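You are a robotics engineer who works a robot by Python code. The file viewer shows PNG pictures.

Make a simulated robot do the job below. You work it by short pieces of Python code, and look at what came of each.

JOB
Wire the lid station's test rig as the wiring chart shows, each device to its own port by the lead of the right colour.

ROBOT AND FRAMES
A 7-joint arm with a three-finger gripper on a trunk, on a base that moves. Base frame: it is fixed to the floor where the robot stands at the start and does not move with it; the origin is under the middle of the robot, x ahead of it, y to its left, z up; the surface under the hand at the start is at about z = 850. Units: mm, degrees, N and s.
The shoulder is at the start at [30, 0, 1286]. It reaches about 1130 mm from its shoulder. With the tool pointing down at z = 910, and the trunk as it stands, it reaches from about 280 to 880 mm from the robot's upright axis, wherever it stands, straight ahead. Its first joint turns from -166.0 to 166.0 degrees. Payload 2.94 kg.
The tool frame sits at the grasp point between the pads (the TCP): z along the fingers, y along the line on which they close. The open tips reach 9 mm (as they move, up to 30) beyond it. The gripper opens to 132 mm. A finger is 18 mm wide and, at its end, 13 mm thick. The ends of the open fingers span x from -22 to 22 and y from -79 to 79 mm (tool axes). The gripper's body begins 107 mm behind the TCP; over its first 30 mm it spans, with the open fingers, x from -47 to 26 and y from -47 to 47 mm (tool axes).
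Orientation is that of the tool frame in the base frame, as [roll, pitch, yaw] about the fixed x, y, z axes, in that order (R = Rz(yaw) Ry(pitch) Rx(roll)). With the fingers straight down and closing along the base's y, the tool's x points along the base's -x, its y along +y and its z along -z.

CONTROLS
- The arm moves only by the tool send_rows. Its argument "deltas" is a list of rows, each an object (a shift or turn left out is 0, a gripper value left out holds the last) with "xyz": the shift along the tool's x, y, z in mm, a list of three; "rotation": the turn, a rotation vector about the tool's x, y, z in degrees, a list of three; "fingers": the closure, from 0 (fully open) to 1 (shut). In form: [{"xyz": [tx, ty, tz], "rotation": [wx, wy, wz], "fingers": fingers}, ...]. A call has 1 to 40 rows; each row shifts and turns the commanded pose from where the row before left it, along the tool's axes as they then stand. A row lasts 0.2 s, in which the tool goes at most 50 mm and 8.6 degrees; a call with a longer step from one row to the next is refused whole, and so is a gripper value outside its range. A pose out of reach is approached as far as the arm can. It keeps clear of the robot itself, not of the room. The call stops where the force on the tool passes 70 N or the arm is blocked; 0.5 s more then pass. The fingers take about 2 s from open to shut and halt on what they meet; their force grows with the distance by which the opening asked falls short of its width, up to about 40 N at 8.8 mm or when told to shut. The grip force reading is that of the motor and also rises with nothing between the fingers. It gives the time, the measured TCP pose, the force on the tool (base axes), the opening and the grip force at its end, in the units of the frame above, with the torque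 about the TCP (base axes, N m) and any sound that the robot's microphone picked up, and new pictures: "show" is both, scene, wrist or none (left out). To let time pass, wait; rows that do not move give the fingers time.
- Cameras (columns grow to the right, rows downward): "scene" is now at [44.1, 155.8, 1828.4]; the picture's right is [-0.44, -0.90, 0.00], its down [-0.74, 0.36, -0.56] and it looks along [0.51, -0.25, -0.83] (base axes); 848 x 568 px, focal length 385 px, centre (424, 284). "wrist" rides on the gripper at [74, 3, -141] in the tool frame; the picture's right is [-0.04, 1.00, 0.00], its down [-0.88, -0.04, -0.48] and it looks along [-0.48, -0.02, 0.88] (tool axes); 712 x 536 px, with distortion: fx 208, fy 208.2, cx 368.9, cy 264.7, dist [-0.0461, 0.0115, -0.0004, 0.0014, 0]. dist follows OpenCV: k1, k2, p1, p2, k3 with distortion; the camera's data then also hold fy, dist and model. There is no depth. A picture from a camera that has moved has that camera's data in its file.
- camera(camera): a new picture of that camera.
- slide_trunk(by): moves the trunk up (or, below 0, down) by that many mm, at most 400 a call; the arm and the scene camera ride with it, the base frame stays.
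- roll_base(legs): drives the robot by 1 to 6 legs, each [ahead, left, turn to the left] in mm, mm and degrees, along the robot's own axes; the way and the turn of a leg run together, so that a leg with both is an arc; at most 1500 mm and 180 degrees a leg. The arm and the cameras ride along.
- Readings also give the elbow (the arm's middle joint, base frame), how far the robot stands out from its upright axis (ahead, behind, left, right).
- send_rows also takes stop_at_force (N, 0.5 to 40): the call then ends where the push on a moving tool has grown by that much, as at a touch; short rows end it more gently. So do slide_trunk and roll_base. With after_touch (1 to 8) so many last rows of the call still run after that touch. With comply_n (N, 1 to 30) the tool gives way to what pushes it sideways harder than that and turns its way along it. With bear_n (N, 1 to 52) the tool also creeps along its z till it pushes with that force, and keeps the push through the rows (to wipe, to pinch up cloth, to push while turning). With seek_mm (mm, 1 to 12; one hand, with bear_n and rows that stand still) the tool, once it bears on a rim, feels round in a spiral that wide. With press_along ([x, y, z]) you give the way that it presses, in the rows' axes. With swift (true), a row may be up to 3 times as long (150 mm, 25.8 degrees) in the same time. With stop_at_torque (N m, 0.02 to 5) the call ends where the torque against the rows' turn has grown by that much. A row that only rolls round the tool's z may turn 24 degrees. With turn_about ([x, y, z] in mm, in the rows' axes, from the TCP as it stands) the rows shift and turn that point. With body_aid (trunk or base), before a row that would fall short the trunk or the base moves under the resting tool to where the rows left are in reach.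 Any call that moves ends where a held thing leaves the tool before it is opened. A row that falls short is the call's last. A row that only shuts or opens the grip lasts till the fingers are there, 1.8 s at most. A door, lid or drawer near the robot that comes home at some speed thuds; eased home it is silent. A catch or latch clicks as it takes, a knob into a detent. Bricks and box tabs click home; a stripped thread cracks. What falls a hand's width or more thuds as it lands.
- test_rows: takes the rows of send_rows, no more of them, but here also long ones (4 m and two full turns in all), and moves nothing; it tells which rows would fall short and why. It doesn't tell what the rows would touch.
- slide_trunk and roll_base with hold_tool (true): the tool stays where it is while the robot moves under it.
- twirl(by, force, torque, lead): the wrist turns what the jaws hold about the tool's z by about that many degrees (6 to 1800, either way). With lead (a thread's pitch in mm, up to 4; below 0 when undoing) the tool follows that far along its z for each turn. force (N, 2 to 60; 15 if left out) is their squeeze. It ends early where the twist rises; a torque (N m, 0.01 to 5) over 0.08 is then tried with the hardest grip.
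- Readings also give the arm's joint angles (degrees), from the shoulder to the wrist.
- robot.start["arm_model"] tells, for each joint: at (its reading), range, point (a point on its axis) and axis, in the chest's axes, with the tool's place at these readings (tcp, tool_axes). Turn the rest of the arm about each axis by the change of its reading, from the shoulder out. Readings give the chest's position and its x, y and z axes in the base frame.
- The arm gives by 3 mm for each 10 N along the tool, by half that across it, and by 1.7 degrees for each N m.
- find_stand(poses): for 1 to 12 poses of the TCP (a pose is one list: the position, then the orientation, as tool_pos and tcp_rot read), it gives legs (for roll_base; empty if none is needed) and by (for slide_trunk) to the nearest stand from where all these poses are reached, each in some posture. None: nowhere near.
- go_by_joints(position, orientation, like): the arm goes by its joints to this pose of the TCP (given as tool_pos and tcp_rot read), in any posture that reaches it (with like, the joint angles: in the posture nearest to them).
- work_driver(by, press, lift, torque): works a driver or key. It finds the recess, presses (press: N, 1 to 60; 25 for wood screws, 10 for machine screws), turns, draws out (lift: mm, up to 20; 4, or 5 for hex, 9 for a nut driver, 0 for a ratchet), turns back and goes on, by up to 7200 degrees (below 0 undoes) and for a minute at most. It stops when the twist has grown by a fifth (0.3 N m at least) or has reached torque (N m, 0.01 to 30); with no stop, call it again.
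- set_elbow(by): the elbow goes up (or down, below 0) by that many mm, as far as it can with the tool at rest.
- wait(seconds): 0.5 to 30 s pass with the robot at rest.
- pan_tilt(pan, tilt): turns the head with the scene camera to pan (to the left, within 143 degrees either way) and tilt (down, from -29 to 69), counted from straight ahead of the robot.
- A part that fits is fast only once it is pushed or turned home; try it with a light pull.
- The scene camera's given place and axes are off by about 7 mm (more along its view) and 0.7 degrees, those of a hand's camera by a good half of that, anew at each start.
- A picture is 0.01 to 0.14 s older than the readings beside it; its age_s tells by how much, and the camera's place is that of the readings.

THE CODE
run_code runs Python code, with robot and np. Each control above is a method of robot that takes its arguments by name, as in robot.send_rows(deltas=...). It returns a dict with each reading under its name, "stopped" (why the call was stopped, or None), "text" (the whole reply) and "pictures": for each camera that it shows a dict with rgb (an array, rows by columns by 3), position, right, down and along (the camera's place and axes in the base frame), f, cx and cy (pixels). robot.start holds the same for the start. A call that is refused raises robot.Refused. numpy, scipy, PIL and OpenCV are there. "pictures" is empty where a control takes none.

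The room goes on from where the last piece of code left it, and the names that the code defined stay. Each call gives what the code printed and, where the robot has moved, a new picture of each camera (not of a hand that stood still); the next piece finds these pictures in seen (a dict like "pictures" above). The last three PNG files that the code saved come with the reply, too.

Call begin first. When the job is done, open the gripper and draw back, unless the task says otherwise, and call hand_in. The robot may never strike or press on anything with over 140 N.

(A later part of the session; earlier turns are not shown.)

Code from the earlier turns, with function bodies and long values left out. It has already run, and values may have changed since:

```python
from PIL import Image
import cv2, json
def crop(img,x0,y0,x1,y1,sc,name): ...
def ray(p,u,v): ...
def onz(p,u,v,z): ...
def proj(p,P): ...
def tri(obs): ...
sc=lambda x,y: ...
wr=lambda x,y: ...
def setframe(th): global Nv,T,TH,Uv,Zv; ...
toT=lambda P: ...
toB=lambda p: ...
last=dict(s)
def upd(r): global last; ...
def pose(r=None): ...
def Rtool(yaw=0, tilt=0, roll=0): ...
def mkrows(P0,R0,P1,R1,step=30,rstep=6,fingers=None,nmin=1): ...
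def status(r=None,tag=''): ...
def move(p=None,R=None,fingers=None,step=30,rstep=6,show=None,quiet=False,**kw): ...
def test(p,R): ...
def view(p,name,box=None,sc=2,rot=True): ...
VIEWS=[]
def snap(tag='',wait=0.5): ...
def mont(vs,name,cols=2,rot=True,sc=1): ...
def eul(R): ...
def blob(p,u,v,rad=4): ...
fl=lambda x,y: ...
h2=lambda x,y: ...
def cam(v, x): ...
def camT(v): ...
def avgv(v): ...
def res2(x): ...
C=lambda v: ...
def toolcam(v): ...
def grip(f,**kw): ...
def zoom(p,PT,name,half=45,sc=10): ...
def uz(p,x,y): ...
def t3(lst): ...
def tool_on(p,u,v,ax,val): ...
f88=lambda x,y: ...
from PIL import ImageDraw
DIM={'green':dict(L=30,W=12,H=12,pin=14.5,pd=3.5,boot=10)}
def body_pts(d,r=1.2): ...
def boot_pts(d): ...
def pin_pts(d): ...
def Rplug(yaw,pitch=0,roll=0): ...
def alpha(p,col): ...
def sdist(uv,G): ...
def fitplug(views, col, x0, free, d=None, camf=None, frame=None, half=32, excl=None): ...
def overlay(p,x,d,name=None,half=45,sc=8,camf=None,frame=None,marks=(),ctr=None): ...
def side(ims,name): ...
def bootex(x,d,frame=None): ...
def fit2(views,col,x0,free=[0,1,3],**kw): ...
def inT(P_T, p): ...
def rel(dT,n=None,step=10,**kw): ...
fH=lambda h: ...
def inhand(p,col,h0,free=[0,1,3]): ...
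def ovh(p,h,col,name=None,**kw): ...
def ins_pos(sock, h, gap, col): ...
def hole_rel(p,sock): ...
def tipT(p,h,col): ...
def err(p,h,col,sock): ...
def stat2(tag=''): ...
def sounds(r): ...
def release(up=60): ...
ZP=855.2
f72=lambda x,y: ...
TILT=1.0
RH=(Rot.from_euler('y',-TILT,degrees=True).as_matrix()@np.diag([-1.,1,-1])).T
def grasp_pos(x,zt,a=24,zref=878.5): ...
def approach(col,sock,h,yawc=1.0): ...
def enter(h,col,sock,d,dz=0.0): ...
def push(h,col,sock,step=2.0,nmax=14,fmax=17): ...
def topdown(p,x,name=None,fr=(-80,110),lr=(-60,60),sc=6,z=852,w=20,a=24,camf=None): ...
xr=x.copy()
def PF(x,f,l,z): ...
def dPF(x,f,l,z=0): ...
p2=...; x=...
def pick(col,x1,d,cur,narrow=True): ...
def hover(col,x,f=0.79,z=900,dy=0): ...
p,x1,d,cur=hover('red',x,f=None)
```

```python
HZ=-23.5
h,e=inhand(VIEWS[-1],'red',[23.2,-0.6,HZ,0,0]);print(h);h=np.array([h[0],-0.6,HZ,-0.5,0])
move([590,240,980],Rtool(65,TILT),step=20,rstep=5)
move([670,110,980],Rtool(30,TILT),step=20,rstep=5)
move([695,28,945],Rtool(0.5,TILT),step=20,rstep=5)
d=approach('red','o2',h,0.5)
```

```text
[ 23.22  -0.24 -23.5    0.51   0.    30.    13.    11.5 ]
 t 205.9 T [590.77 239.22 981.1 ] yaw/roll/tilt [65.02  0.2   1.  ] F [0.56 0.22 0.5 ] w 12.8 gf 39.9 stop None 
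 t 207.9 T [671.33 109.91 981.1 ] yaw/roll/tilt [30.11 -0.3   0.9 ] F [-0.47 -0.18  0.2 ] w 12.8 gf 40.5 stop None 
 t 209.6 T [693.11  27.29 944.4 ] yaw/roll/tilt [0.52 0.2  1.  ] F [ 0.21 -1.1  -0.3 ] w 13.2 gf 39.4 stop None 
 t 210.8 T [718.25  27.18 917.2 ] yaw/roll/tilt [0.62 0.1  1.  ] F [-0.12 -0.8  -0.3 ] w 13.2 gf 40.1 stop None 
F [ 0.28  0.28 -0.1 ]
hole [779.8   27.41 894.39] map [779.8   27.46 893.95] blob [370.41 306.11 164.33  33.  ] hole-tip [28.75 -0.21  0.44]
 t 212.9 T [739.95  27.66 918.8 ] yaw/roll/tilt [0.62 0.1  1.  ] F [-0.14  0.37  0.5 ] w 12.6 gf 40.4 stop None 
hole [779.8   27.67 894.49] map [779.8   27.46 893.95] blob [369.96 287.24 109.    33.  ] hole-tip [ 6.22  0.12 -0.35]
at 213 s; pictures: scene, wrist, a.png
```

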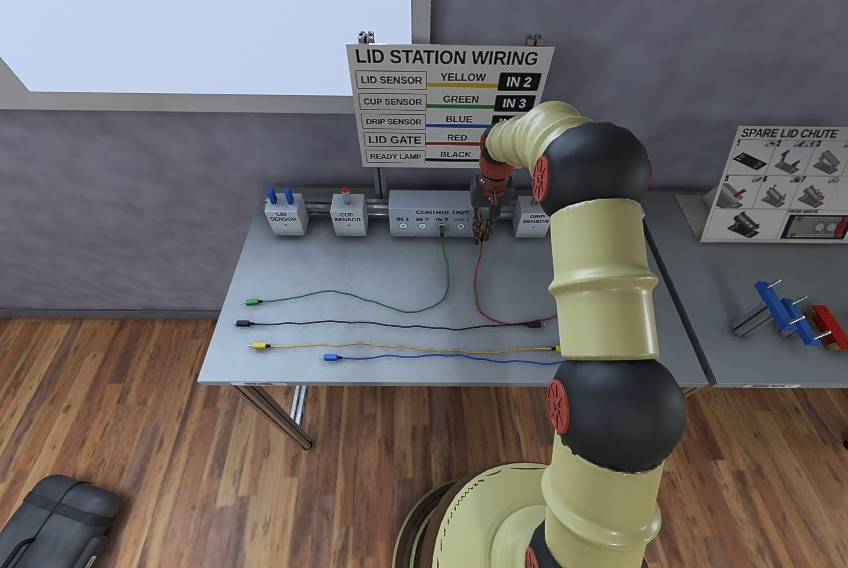

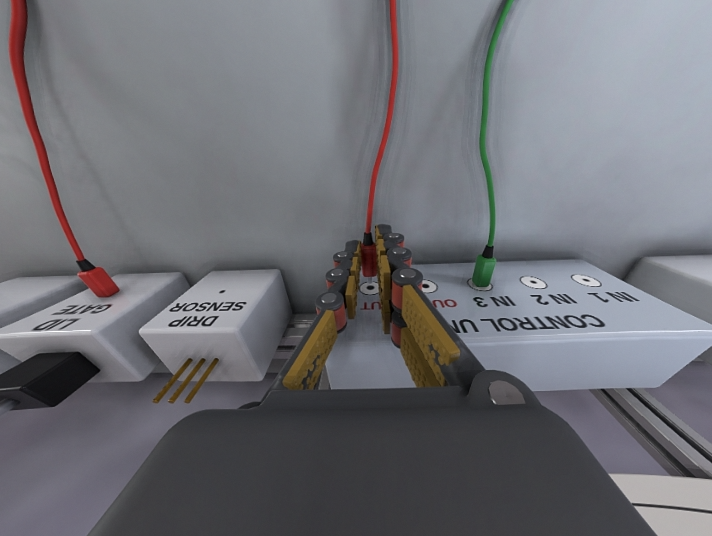

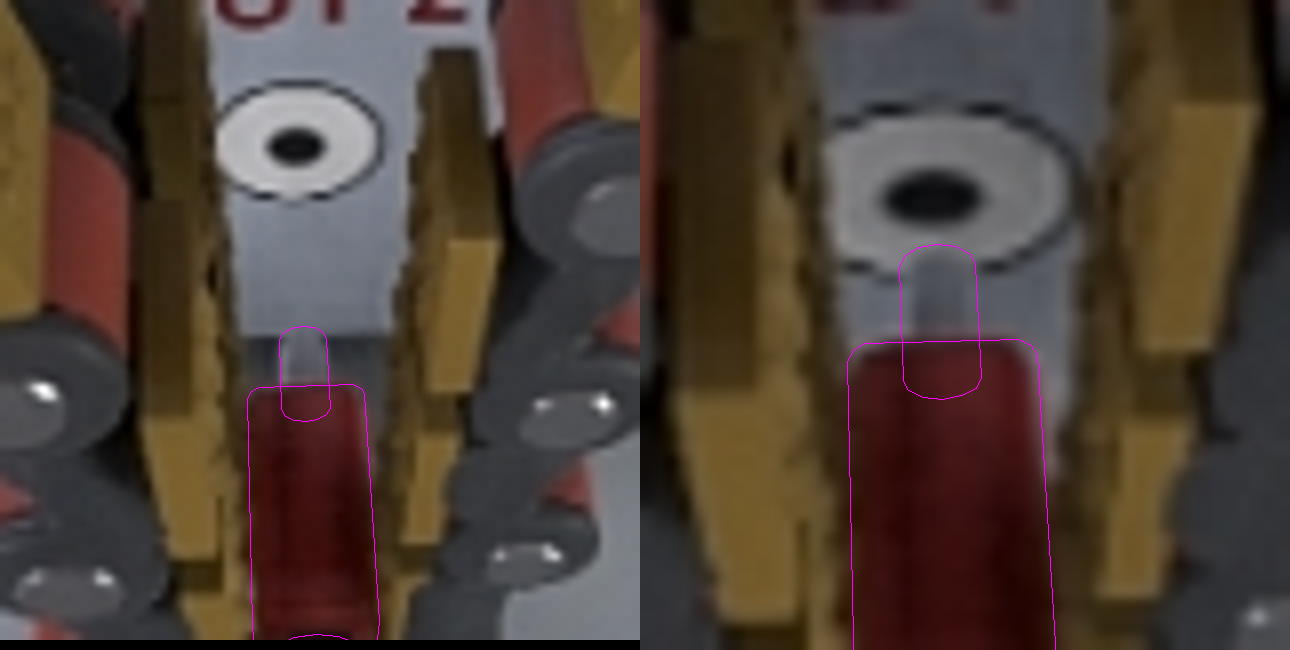

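```python
t,F,p=enter(h,'red','o2',d,-0.2)
if -F[0]<7: p,ok=push(h,'red','o2');print(ok)
view(p,'b.png',(338,245,398,305),14)
```

```text
[]
entered [ 1.96  0.23 -0.42] F [-3.25 -0.19 -0.68]
depth/off [ 2.62  0.33 -0.4 ] F [-5.6  -0.13  0.53] w 12.6 []
depth/off [ 3.33  0.66 -0.6 ] F [-7.25  0.71  2.36] w 12.6 []
depth/off [ 5.22  0.32 -0.1 ] F [-9.91  0.44  2.73] w 12.6 []
depth/off [ 7.1  -0.03 -0.09] F [-8.88  0.51 -0.04] w 12.6 []
depth/off [ 9.18  0.18 -0.15] F [-10.65   0.5    0.06] w 12.6 ['heard: snap']
depth/off [ 8.68  0.77 -0.41] F [-13.54   0.3    1.74] w 12.6 []
depth/off [ 9.38  0.19 -0.11] F [-19.07   0.22   2.71] w 12.6 []
True
at 224 s; pictures: scene, wrist, b.png
```

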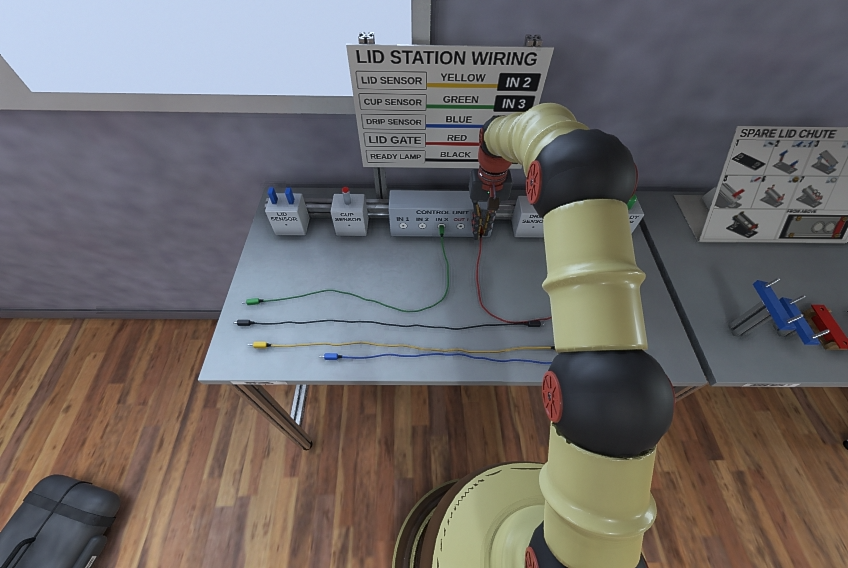

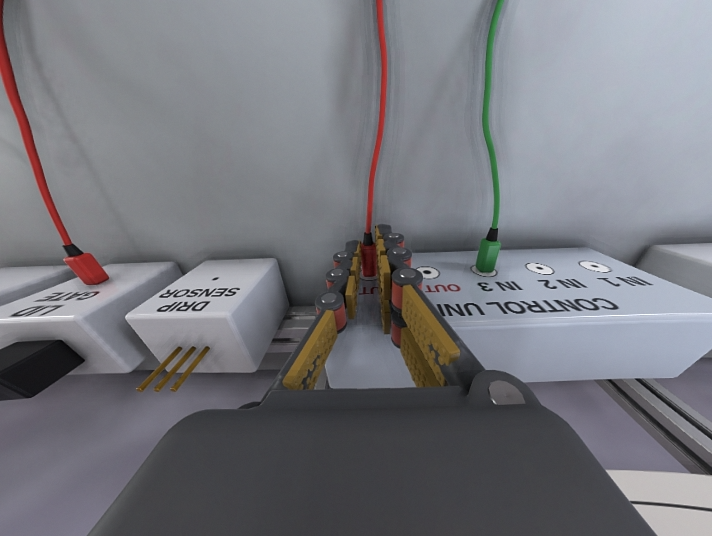

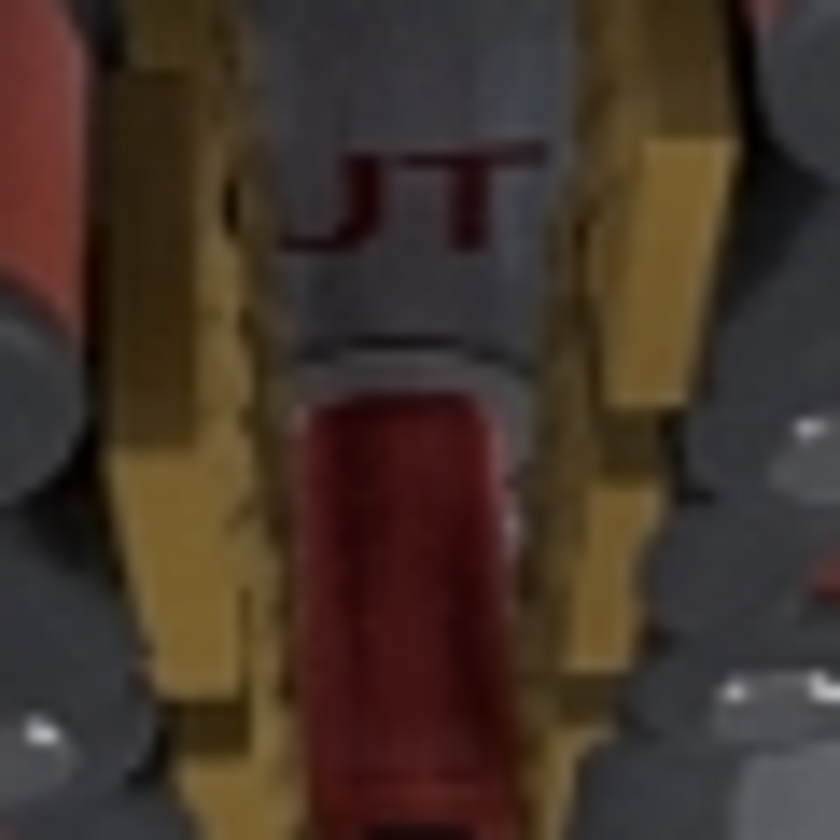

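```python
release(70)
p=snap('after');view(p,'b.png',(328,215,408,295),10)
move([620,300,1000],Rtool(45,TILT),step=40)
print(test([565,595,920],Rtool(95,TILT)))
move([565,590,925],Rtool(95,TILT),step=35,fingers=0.72);print(last['joint angles'])
p=snap('gl');x,e=fit2([p],'green',[563,628,ZP,95,0]);print(x,e)
side([overlay(p,x,DIM['green'],half=50,sc=8),topdown(p,x,fr=(-80,50))],'a.png')
```

```text
relax F [-14.92   0.15   1.91] []
relax F [-7.13  0.3  -0.21] []
relax F [-2.73  0.1  -3.43] []
[]
 t 227.9 T [756.35  28.24 917.7 ] yaw/roll/tilt [0.42 0.   0.5 ] F [-0.39 -0.37 -0.1 ] w 30.1 gf 0.1 stop None 
[]
 t 230.2 T [732.78  27.88 990.8 ] yaw/roll/tilt [0.42 0.   1.  ] F [-0.1  -0.57 -0.1 ] w 30.1 gf 0.0 stop None 
 t 232.8 T [620.35 300.36 999.1 ] yaw/roll/tilt [44.82 -0.1   1.1 ] F [ 0.35 -0.62 -0.3 ] w 30.1 gf 0.1 stop None 
every row is in reach
 t 235.2 T [567.72 590.38 924.6 ] yaw/roll/tilt [95.12  0.2   0.6 ] F [ 0.03 -0.63 -0.8 ] w 36.9 gf 0.0 stop None 
[-47.7, 51.9, 10.3, 51.8, 0.7, 65.3, -47.9]
[555.45 613.99 855.2   97.63   0.    30.    12.5   11.  ] 0.11766508300800473
at 236 s; pictures: scene, wrist, b.png, a.png
```

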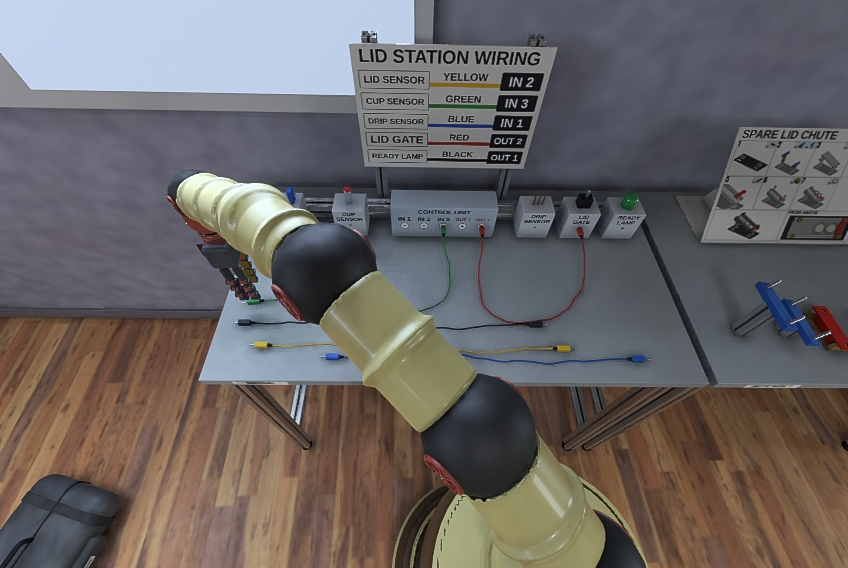

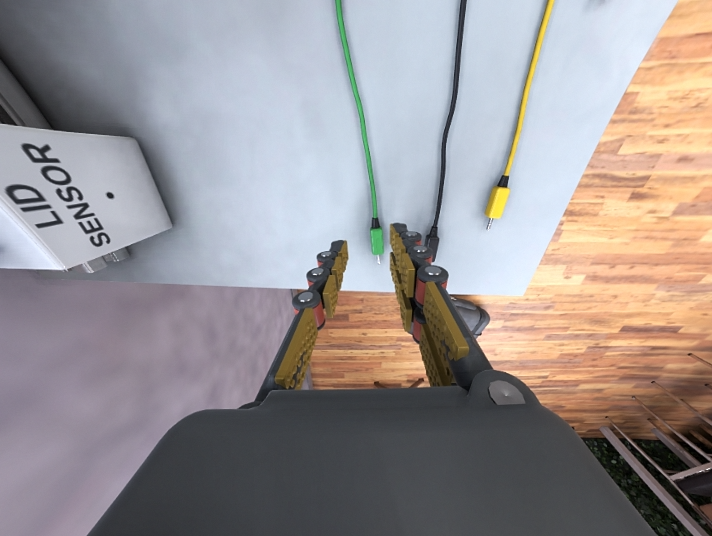

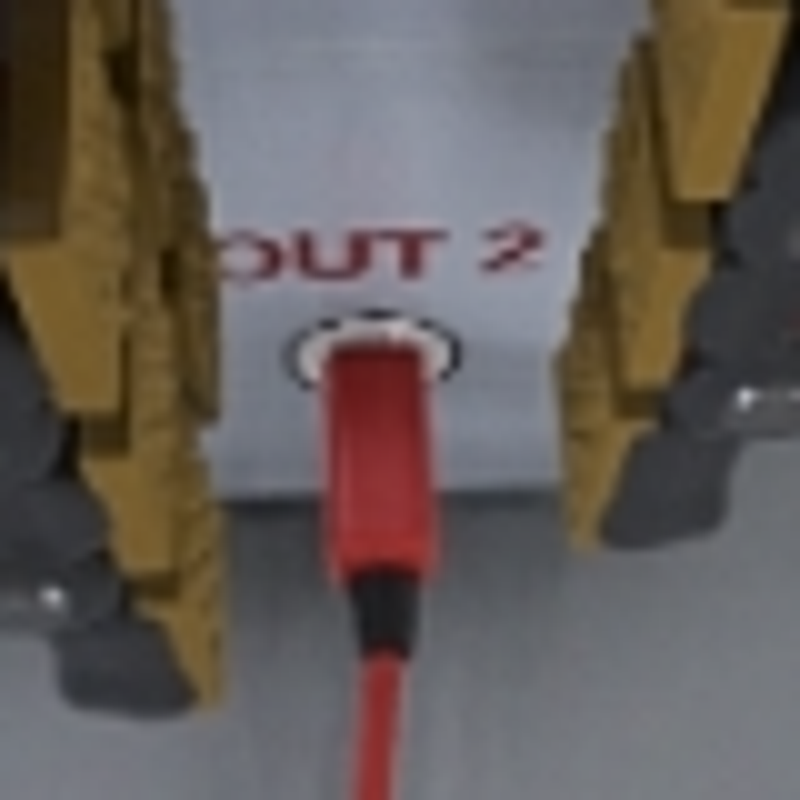

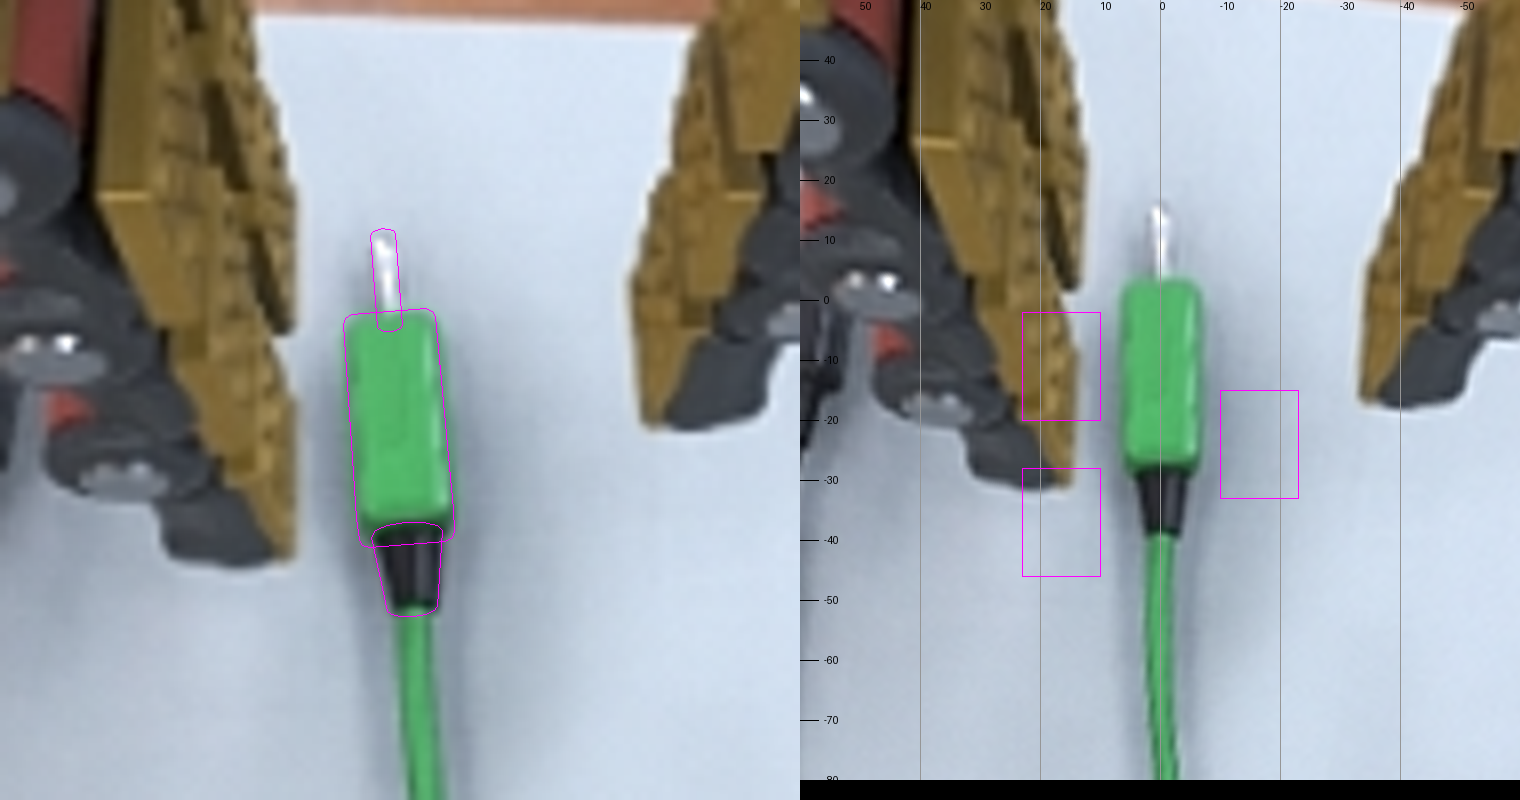

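```python
_gp=grasp_pos
def grasp_pos(x,zt,a=24,zref=878.5): return _gp(x,zt,24.2,zref)
p,x1,d,cur=hover('green',x,f=0.8)
if np.linalg.norm(d)<4: h=pick('green',x1,d,cur)
```

```text
t 236.7 T [558.29 590.9  900.2 ] yaw/roll/tilt [97.52  0.    1.3 ] F [-0.2   0.78  0.2 ] w 26.2 gf 0.1 stop None 
fit [555.43 614.16 855.2   98.24   0.    30.    12.5   11.  ] 0.12129146487104164
corr [ 0.41 -0.94  0.62]
corr2 [-0.5   0.86 -1.  ]
 t 242.3 T [557.92 590.76 883.5 ] yaw/roll/tilt [97.62  0.1   1.5 ] F [-0.52  0.23  0.5 ] w 26.2 gf 0.1 stop None 
 t 245.9 T [557.67 589.48 879.5 ] yaw/roll/tilt [97.72  0.2   1.3 ] F [-0.22  0.02  0.7 ] w 16.8 gf 0.3 stop stopped in row 11: the force on the tool changed by as much as was asked; the commanded pose now lies on the row's line, as far along as the tool got 
F [-0.61, -0.36, 1.23]
 t 248.5 T [557.91 589.68 879.3 ] yaw/roll/tilt [97.72  0.2   1.3 ] F [ 0.12 -0.6   0.3 ] w 12.9 gf 40.0 stop None 
F [-0.19, 0.39, -0.09]
h from table [ 24.74  -0.89 -23.95]
h [ 25.27  -0.49 -23.95  -0.56   0.    30.    12.5   11.  ] 0.17544540653784066
w 12.9
 t 251.9 T [557.59 589.13 929.3 ] yaw/roll/tilt [97.72  0.2   1.3 ] F [-0.54 -0.53 -0.7 ] w 12.9 gf 40.1 stop None 
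h lifted [ 25.25  -0.64 -23.95  -0.89   0.    30.    12.5   11.  ] 0.21879709351426815
at 252 s; pictures: scene, wrist, a.png
```

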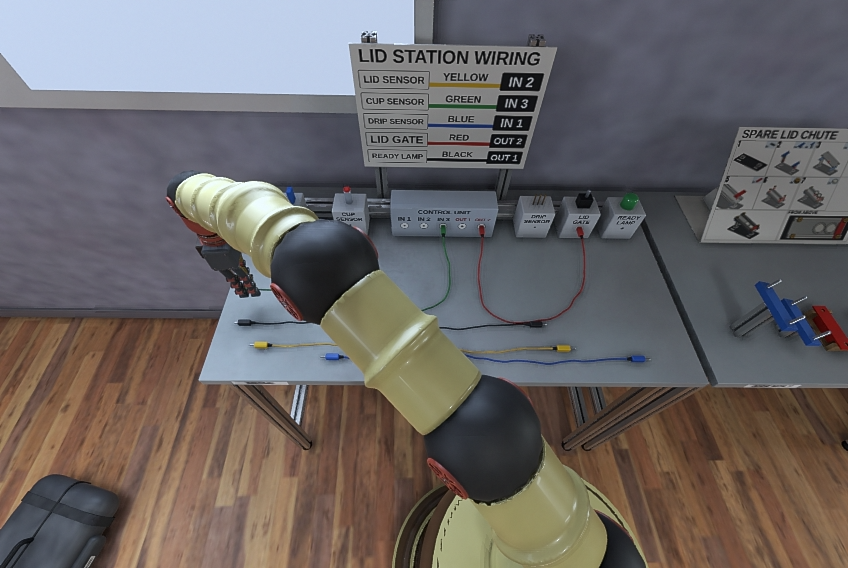

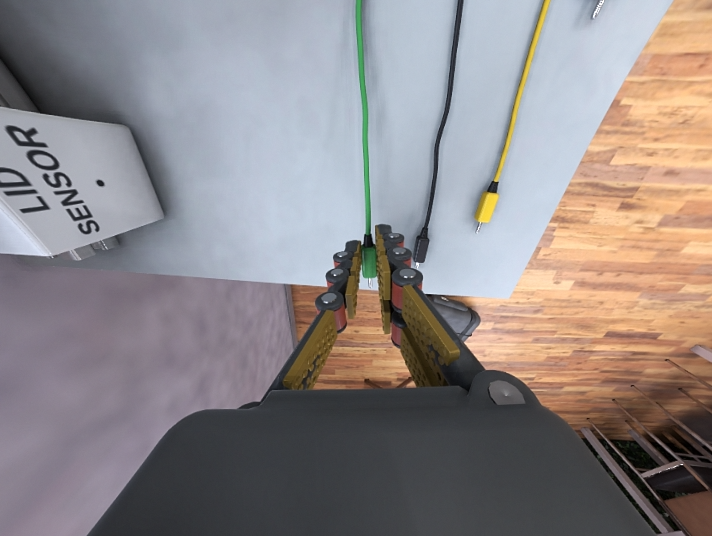

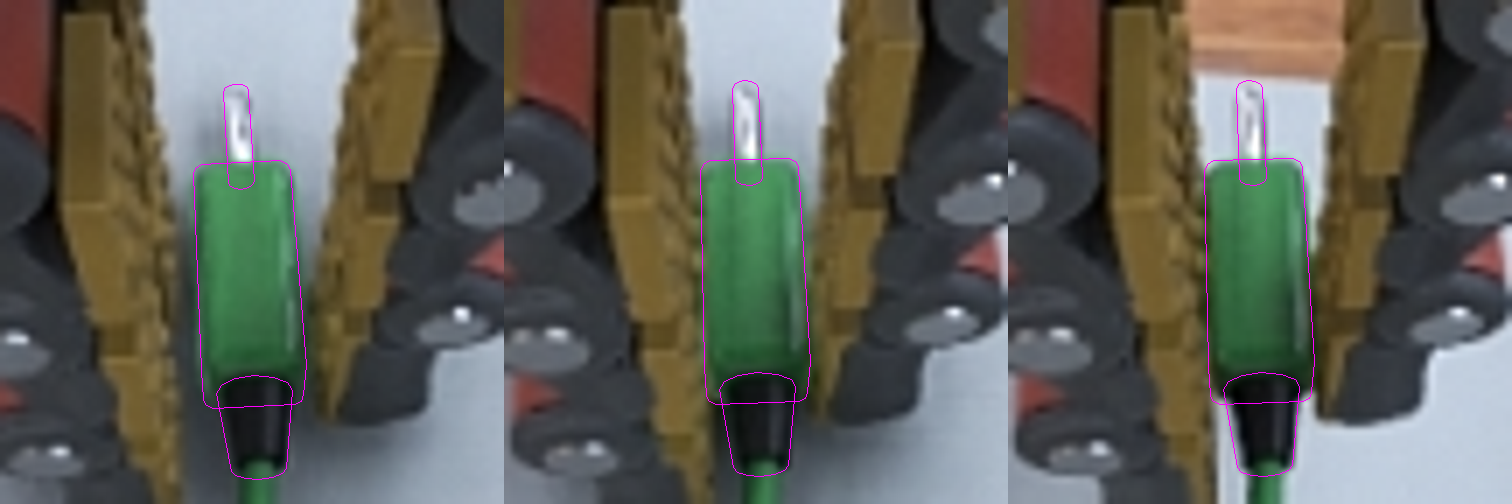

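```python
h,e=inhand(VIEWS[-1],'green',[25,-0.6,HZ,0,0]);print(h);h=np.array([h[0],-0.65,HZ,-0.7,0])
move([630,500,940],Rtool(50,TILT),step=20,rstep=5)
move([685,383,930],Rtool(0.7,TILT),step=20,rstep=5)
d=approach('green','cup',h,0.7)
```

```text
[ 24.98  -0.63 -23.5   -0.89   0.    30.    12.5   11.  ]
 t 254.3 T [629.74 499.99 939.6 ] yaw/roll/tilt [50.02  0.2   1.1 ] F [-0.17  0.15  0.4 ] w 13.1 gf 40.2 stop None 
 t 256.8 T [685.26 383.49 930.5 ] yaw/roll/tilt [ 0.51 -0.1   1.4 ] F [-0.4  -0.91 -0.1 ] w 13.1 gf 40.3 stop None 
 t 257.7 T [709.9  382.76 917.3 ] yaw/roll/tilt [ 0.61 -0.3   0.9 ] F [ 0.65 -0.29 -0.5 ] w 13.1 gf 39.7 stop None 
F [ 0.15 -0.4   0.06]
hole [779.92 381.66 892.96] map [779.92 381.78 894.38] blob [370.23 311.31 143.33  18.  ] hole-tip [30.2  -0.55 -1.09]
 t 260.1 T [734.83 381.82 918.5 ] yaw/roll/tilt [ 0.61 -0.3   1.  ] F [0.6  0.12 0.  ] w 13.1 gf 39.7 stop None 
hole [779.92 381.13 894.39] map [779.92 381.78 894.38] blob [370.13 292.85  94.33  16.  ] hole-tip [5.61 0.15 0.28]
at 260 s; pictures: scene, wrist, a.png
```

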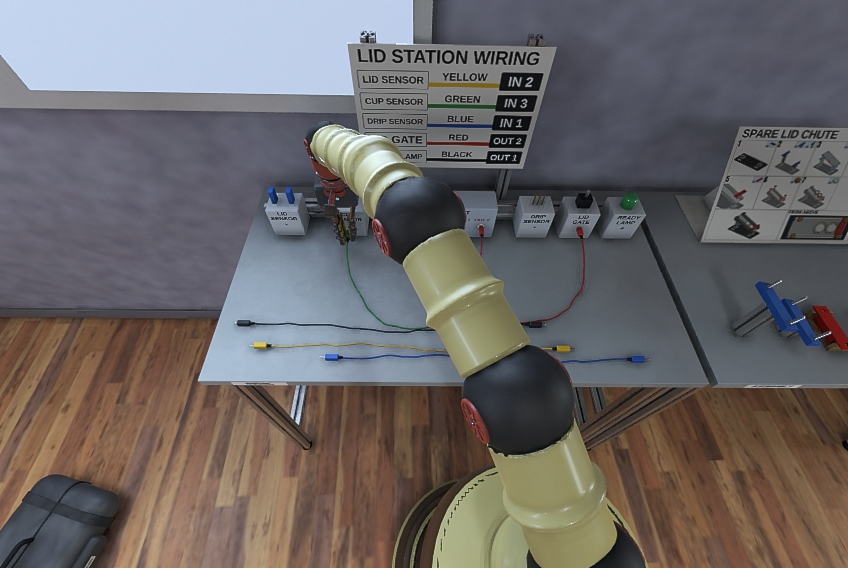

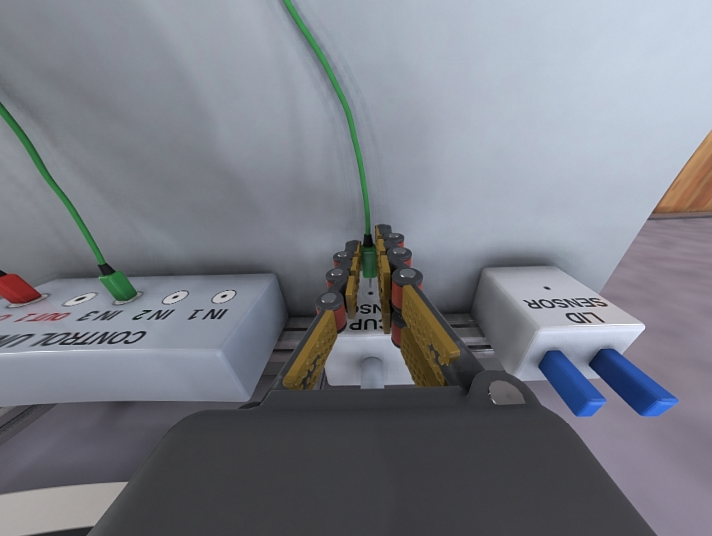

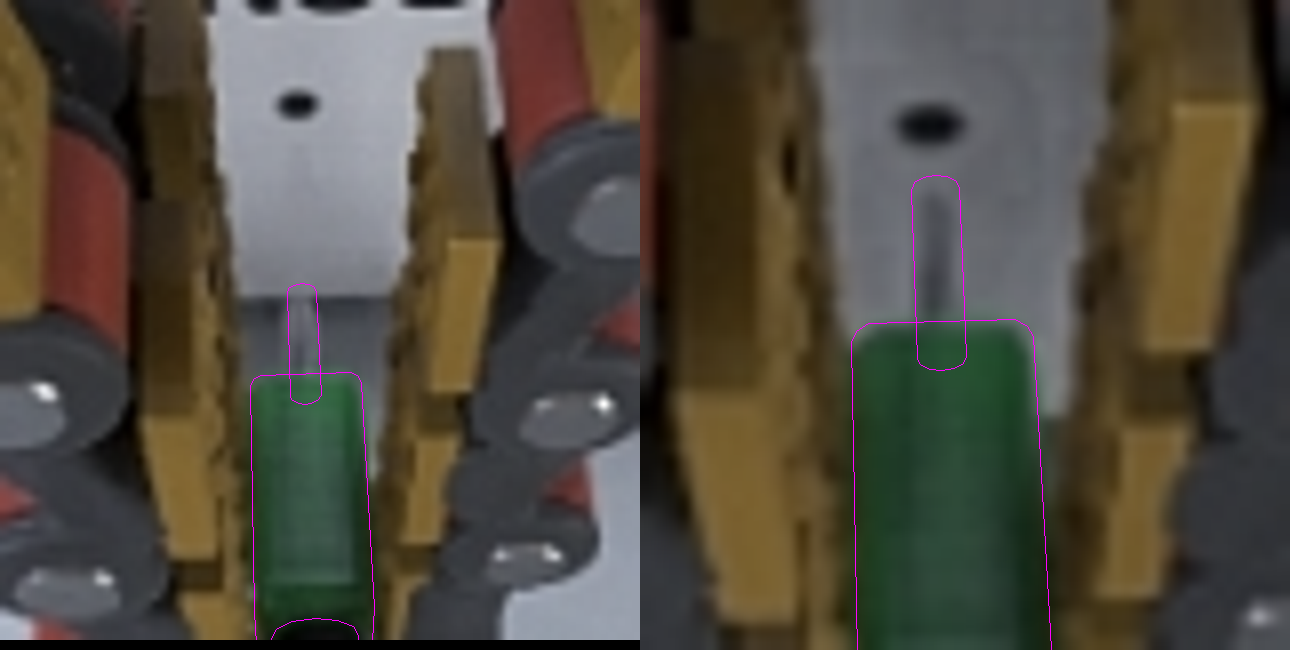

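```python
t,F,p=enter(h,'green','cup',d,0.1)
if -F[0]<7: p,ok=push(h,'green','cup');print(ok)
view(p,'b.png',(338,245,398,305),14)
```

```text
[]
entered [ 1.89 -0.65 -1.01] F [-1.37 -0.69 -0.36]
depth/off [ 4.66 -0.08 -0.26] F [-3.7  -0.92  0.49] w 12.9 []
depth/off [ 6.71 -1.74  0.26] F [-2.73 -0.67  0.61] w 12.9 []
depth/off [ 8.08 -0.26  0.36] F [-4.11 -0.91  1.41] w 12.9 []
depth/off [ 8.21  0.46 -0.86] F [-6.4  -1.73  1.65] w 12.9 []
depth/off [10.02 -0.47 -0.51] F [-11.08  -1.39   2.52] w 12.9 []
depth/off [13.17 -0.37 -0.26] F [-8.27  0.8   0.1 ] w 12.9 ['heard: snap']
depth/off [15.48  0.1   0.08] F [-9.71  1.02  0.75] w 12.9 []
depth/off [15.19 -0.13  0.27] F [-11.95  -1.28   1.24] w 12.9 []
depth/off [14.58  0.13 -0.16] F [-18.21  -0.55   1.7 ] w 12.9 []
True
at 274 s; pictures: scene, wrist, b.png
```

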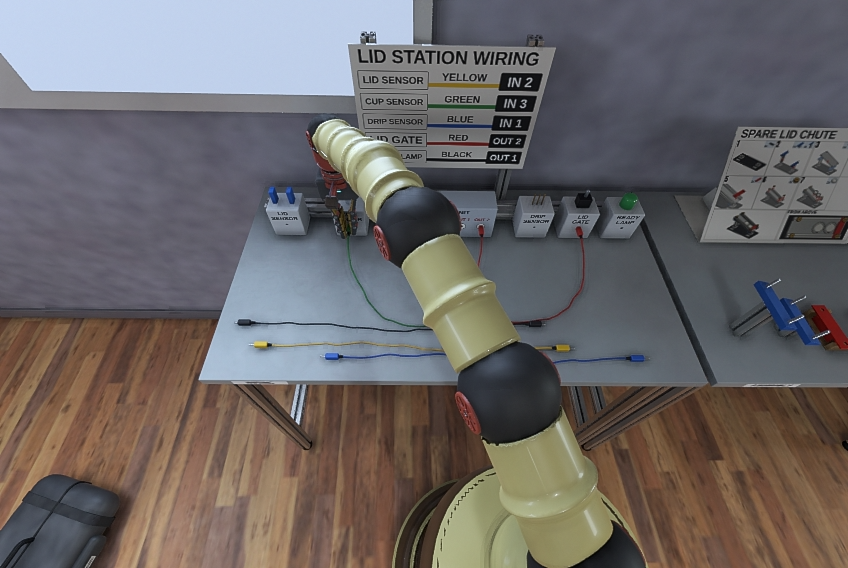

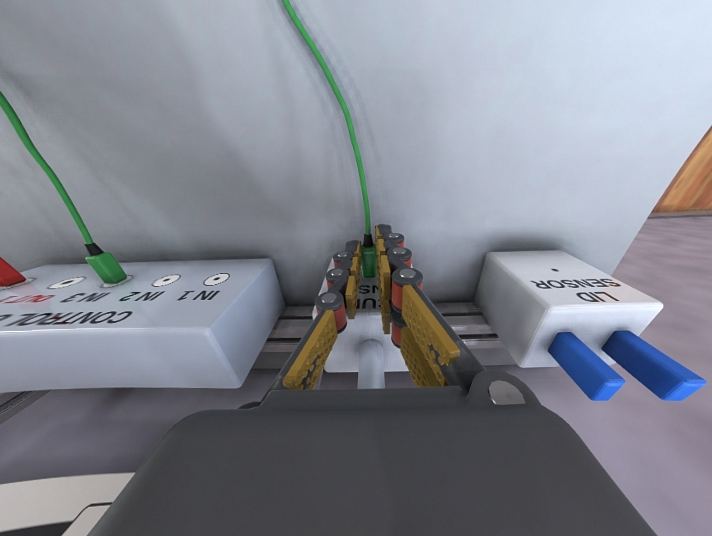

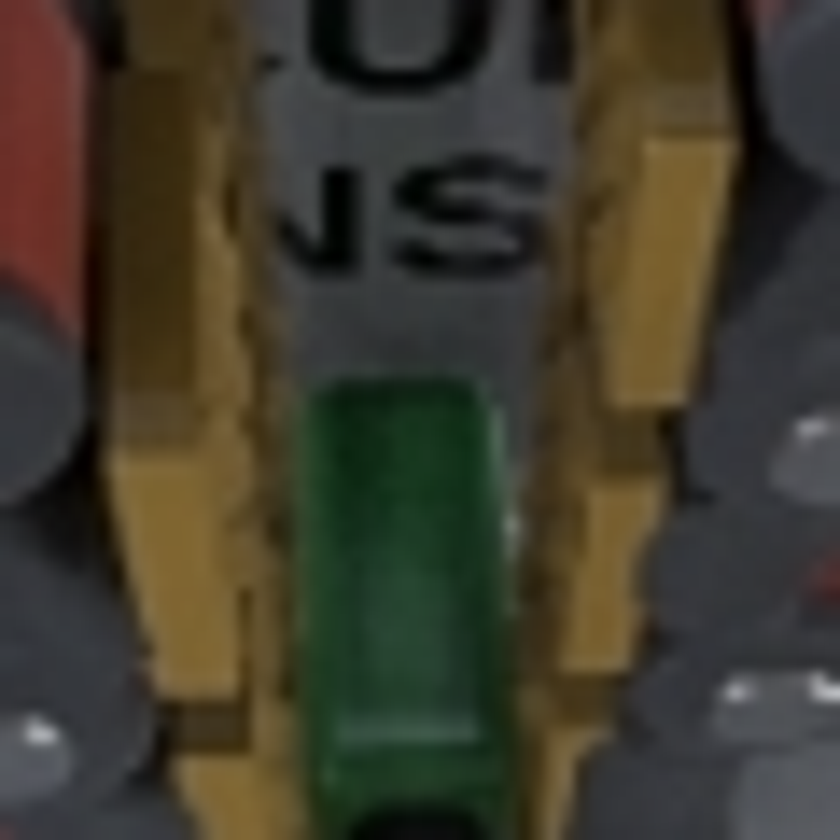

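```python
release(70)
p=snap('after');view(p,'b.png',(328,215,408,295),10)
move([580,200,980],Rtool(0,TILT),step=40);p=snap('mid');view(p,'c.png',(150,40,600,240),3)
move([560,-80,920],Rtool(0,TILT),step=40);pa=snap('k1');view(pa,'a.png',(220,60,520,220),5)
```

```text
relax F [-13.6    0.57   1.29] []
relax F [-5.47  0.93 -0.24] []
relax F [-4.43  1.16 -0.69] []
[]
 t 277.9 T [755.81 381.92 918.3 ] yaw/roll/tilt [ 0.61 -0.3   0.8 ] F [-0.86 -0.55  0.5 ] w 30.0 gf 0.1 stop None 
[]
 t 280.1 T [732.12 380.23 989.  ] yaw/roll/tilt [ 0.61 -0.3   0.9 ] F [-0.15 -0.17  0.  ] w 30.0 gf 0.0 stop None 
 t 282.4 T [580.13 200.87 978.5 ] yaw/roll/tilt [0.22 0.4  1.1 ] F [ 0.2  -0.24  0.1 ] w 30.0 gf 0.0 stop None 
 t 285.5 T [559.37 -78.91 918.9 ] yaw/roll/tilt [-0.18  0.2   0.9 ] F [0.01 0.54 0.4 ] w 30.0 gf 0.0 stop None
at 286 s; pictures: scene, wrist, b.png, c.png, a.png
```

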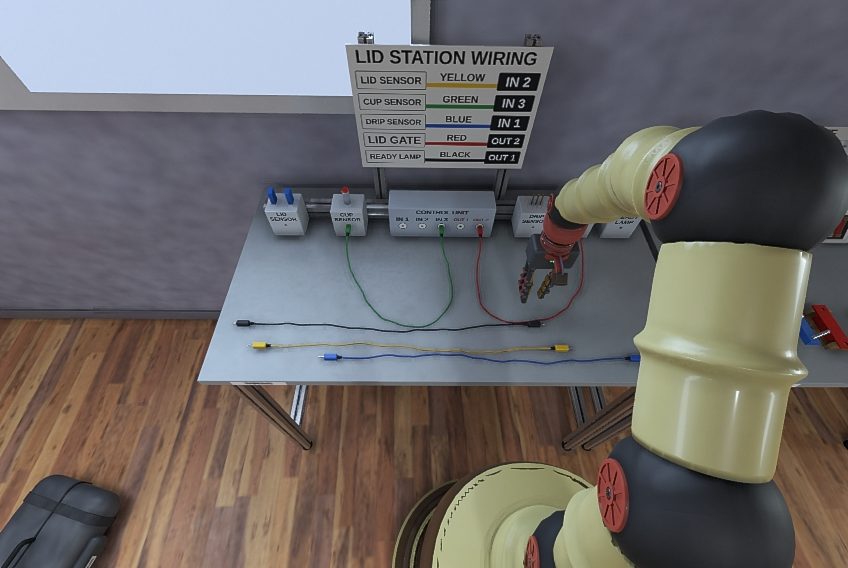

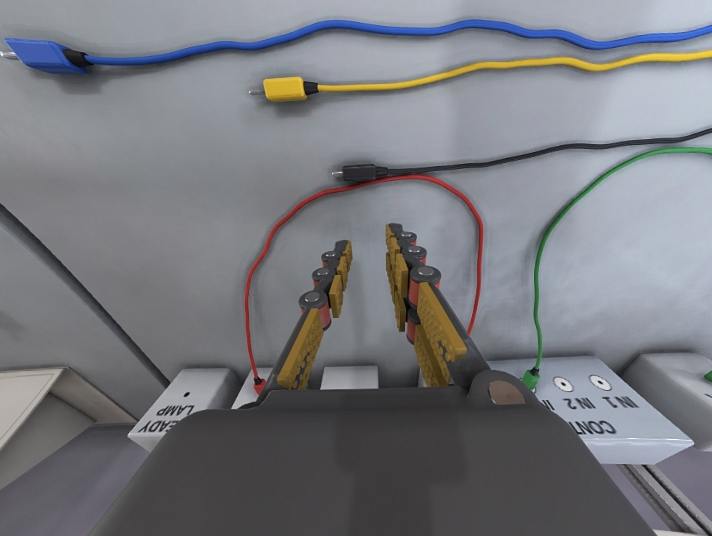

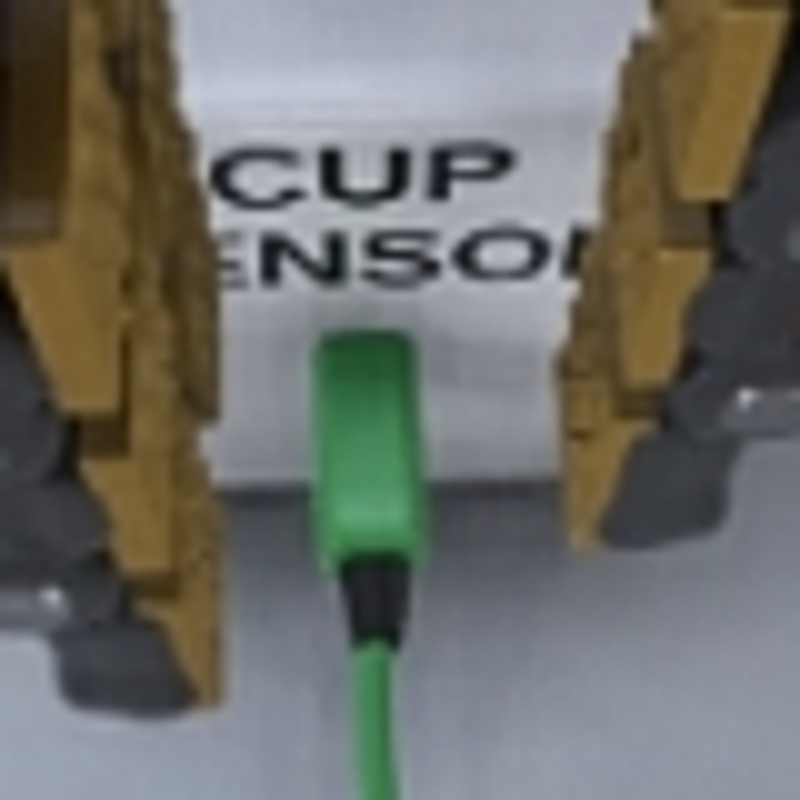

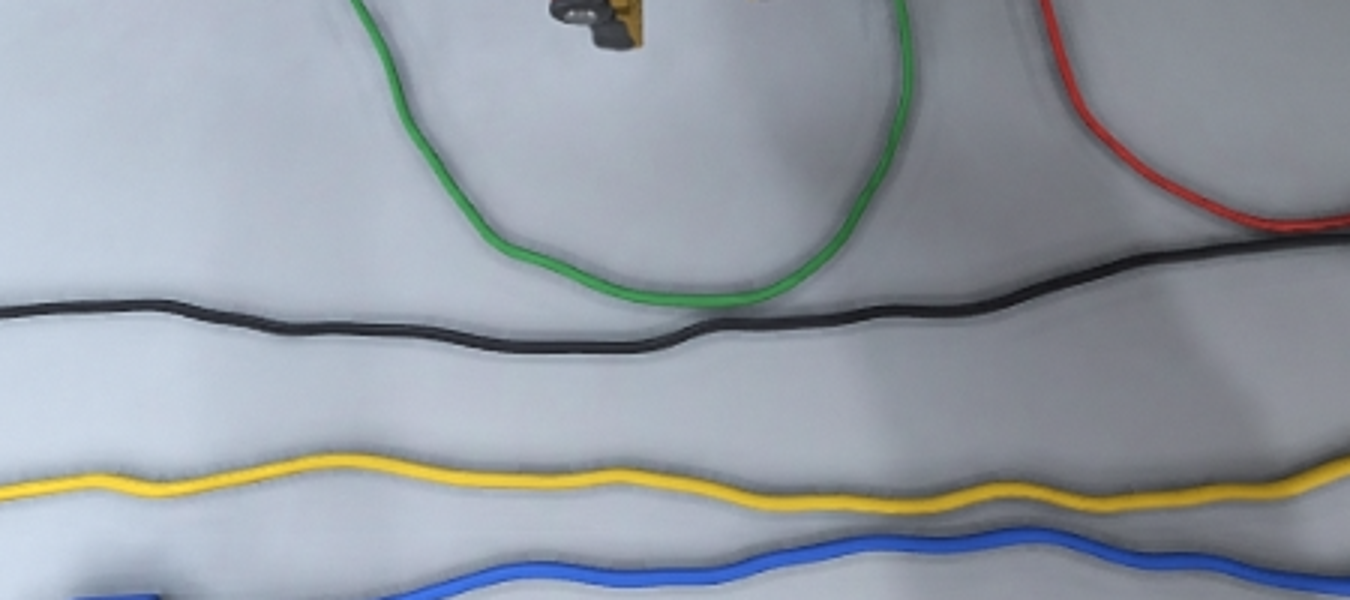

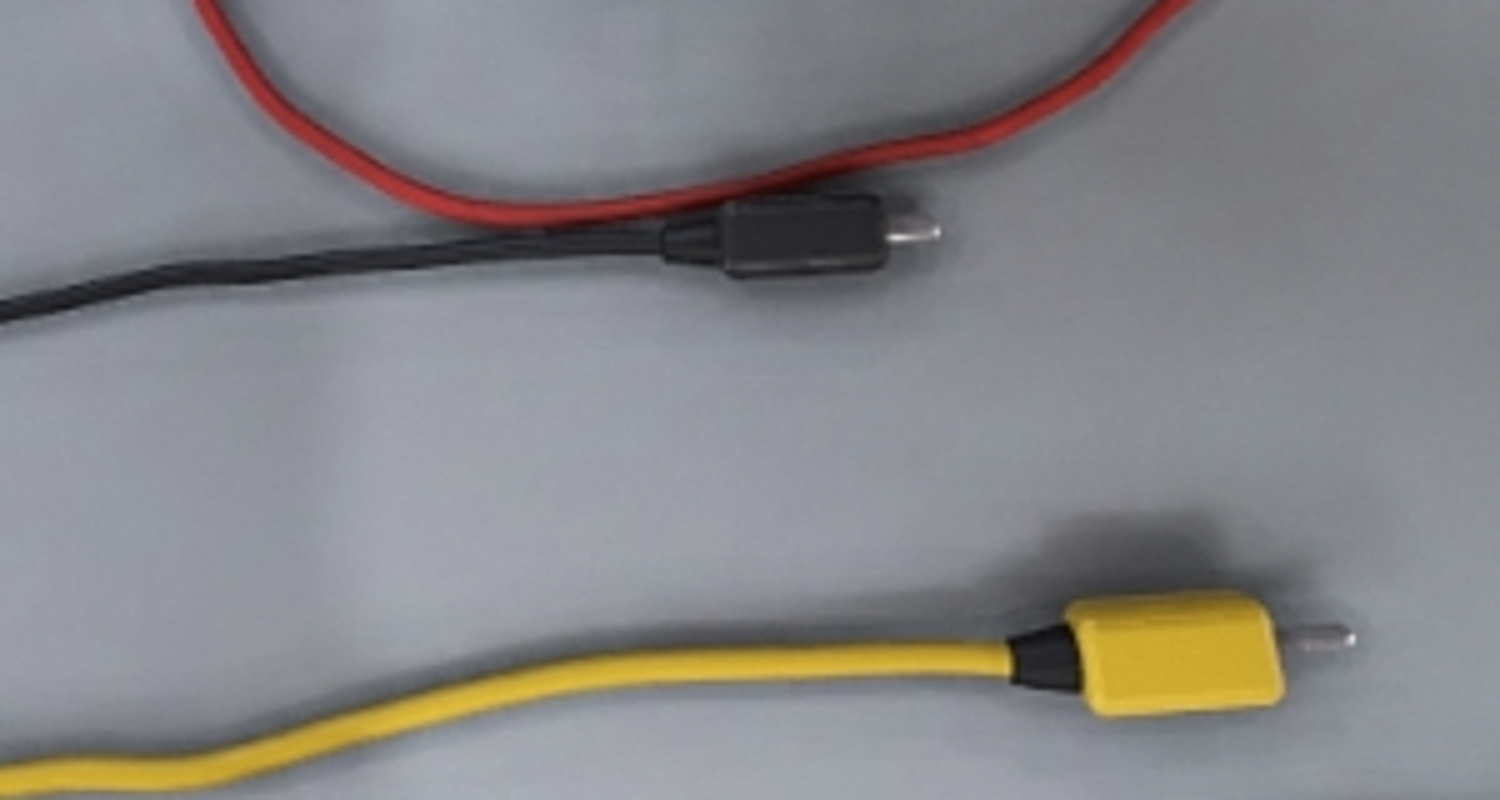

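```python
DIM['black']=dict(DIM['red'])
I=np.asarray(pa['rgb']).astype(float).mean(2);print(I[165:183,355].round(),I[172,335:392:3].round())
def alpha_black(p):
    I=np.asarray(p['rgb']).astype(float);return np.clip((AB[0]-I.max(2))/AB[1],0,1)
AB=[92,28]
_alpha=alpha
def alpha(p,col): return alpha_black(p) if col=='black' else _alpha(p,col)
move([500,-165,925],Rtool(-90,TILT),fingers=0.35);pb=snap('k2')
x,e=fit2([pa,pb],'black',[503,-110,ZP,-90,0]);print(x,e);xk=x.copy()
side([overlay(pa,x,DIM['black'],half=36,sc=8),overlay(pb,x,DIM['black'],half=36,sc=8)],'b.png')
side([topdown(pb,x,lr=(-70,70),sc=5),topdown(pa,x,lr=(-70,70),sc=5)],'a.png')
```

```text
[44. 49. 81. 53. 40. 42. 42. 42. 42. 42. 41. 40. 40. 46. 43. 32. 36. 31.] [139. 182. 191.  43.  42.  41.  41.  43.  42.  43.  43.  45.  43.  49.  40.  49.  54.  55.  46.]
 t 289.5 T [ 499.19 -164.28  926.7 ] yaw/roll/tilt [-89.88   0.     1.4 ] F [-0.47 -0.18 -0.1 ] w 85.9 gf 0.0 stop None 
[ 505.48 -100.25  855.2   -82.15    0.     30.     13.     11.5 ] 0.49294061419996144
at 290 s; pictures: scene, wrist, b.png, a.png
```

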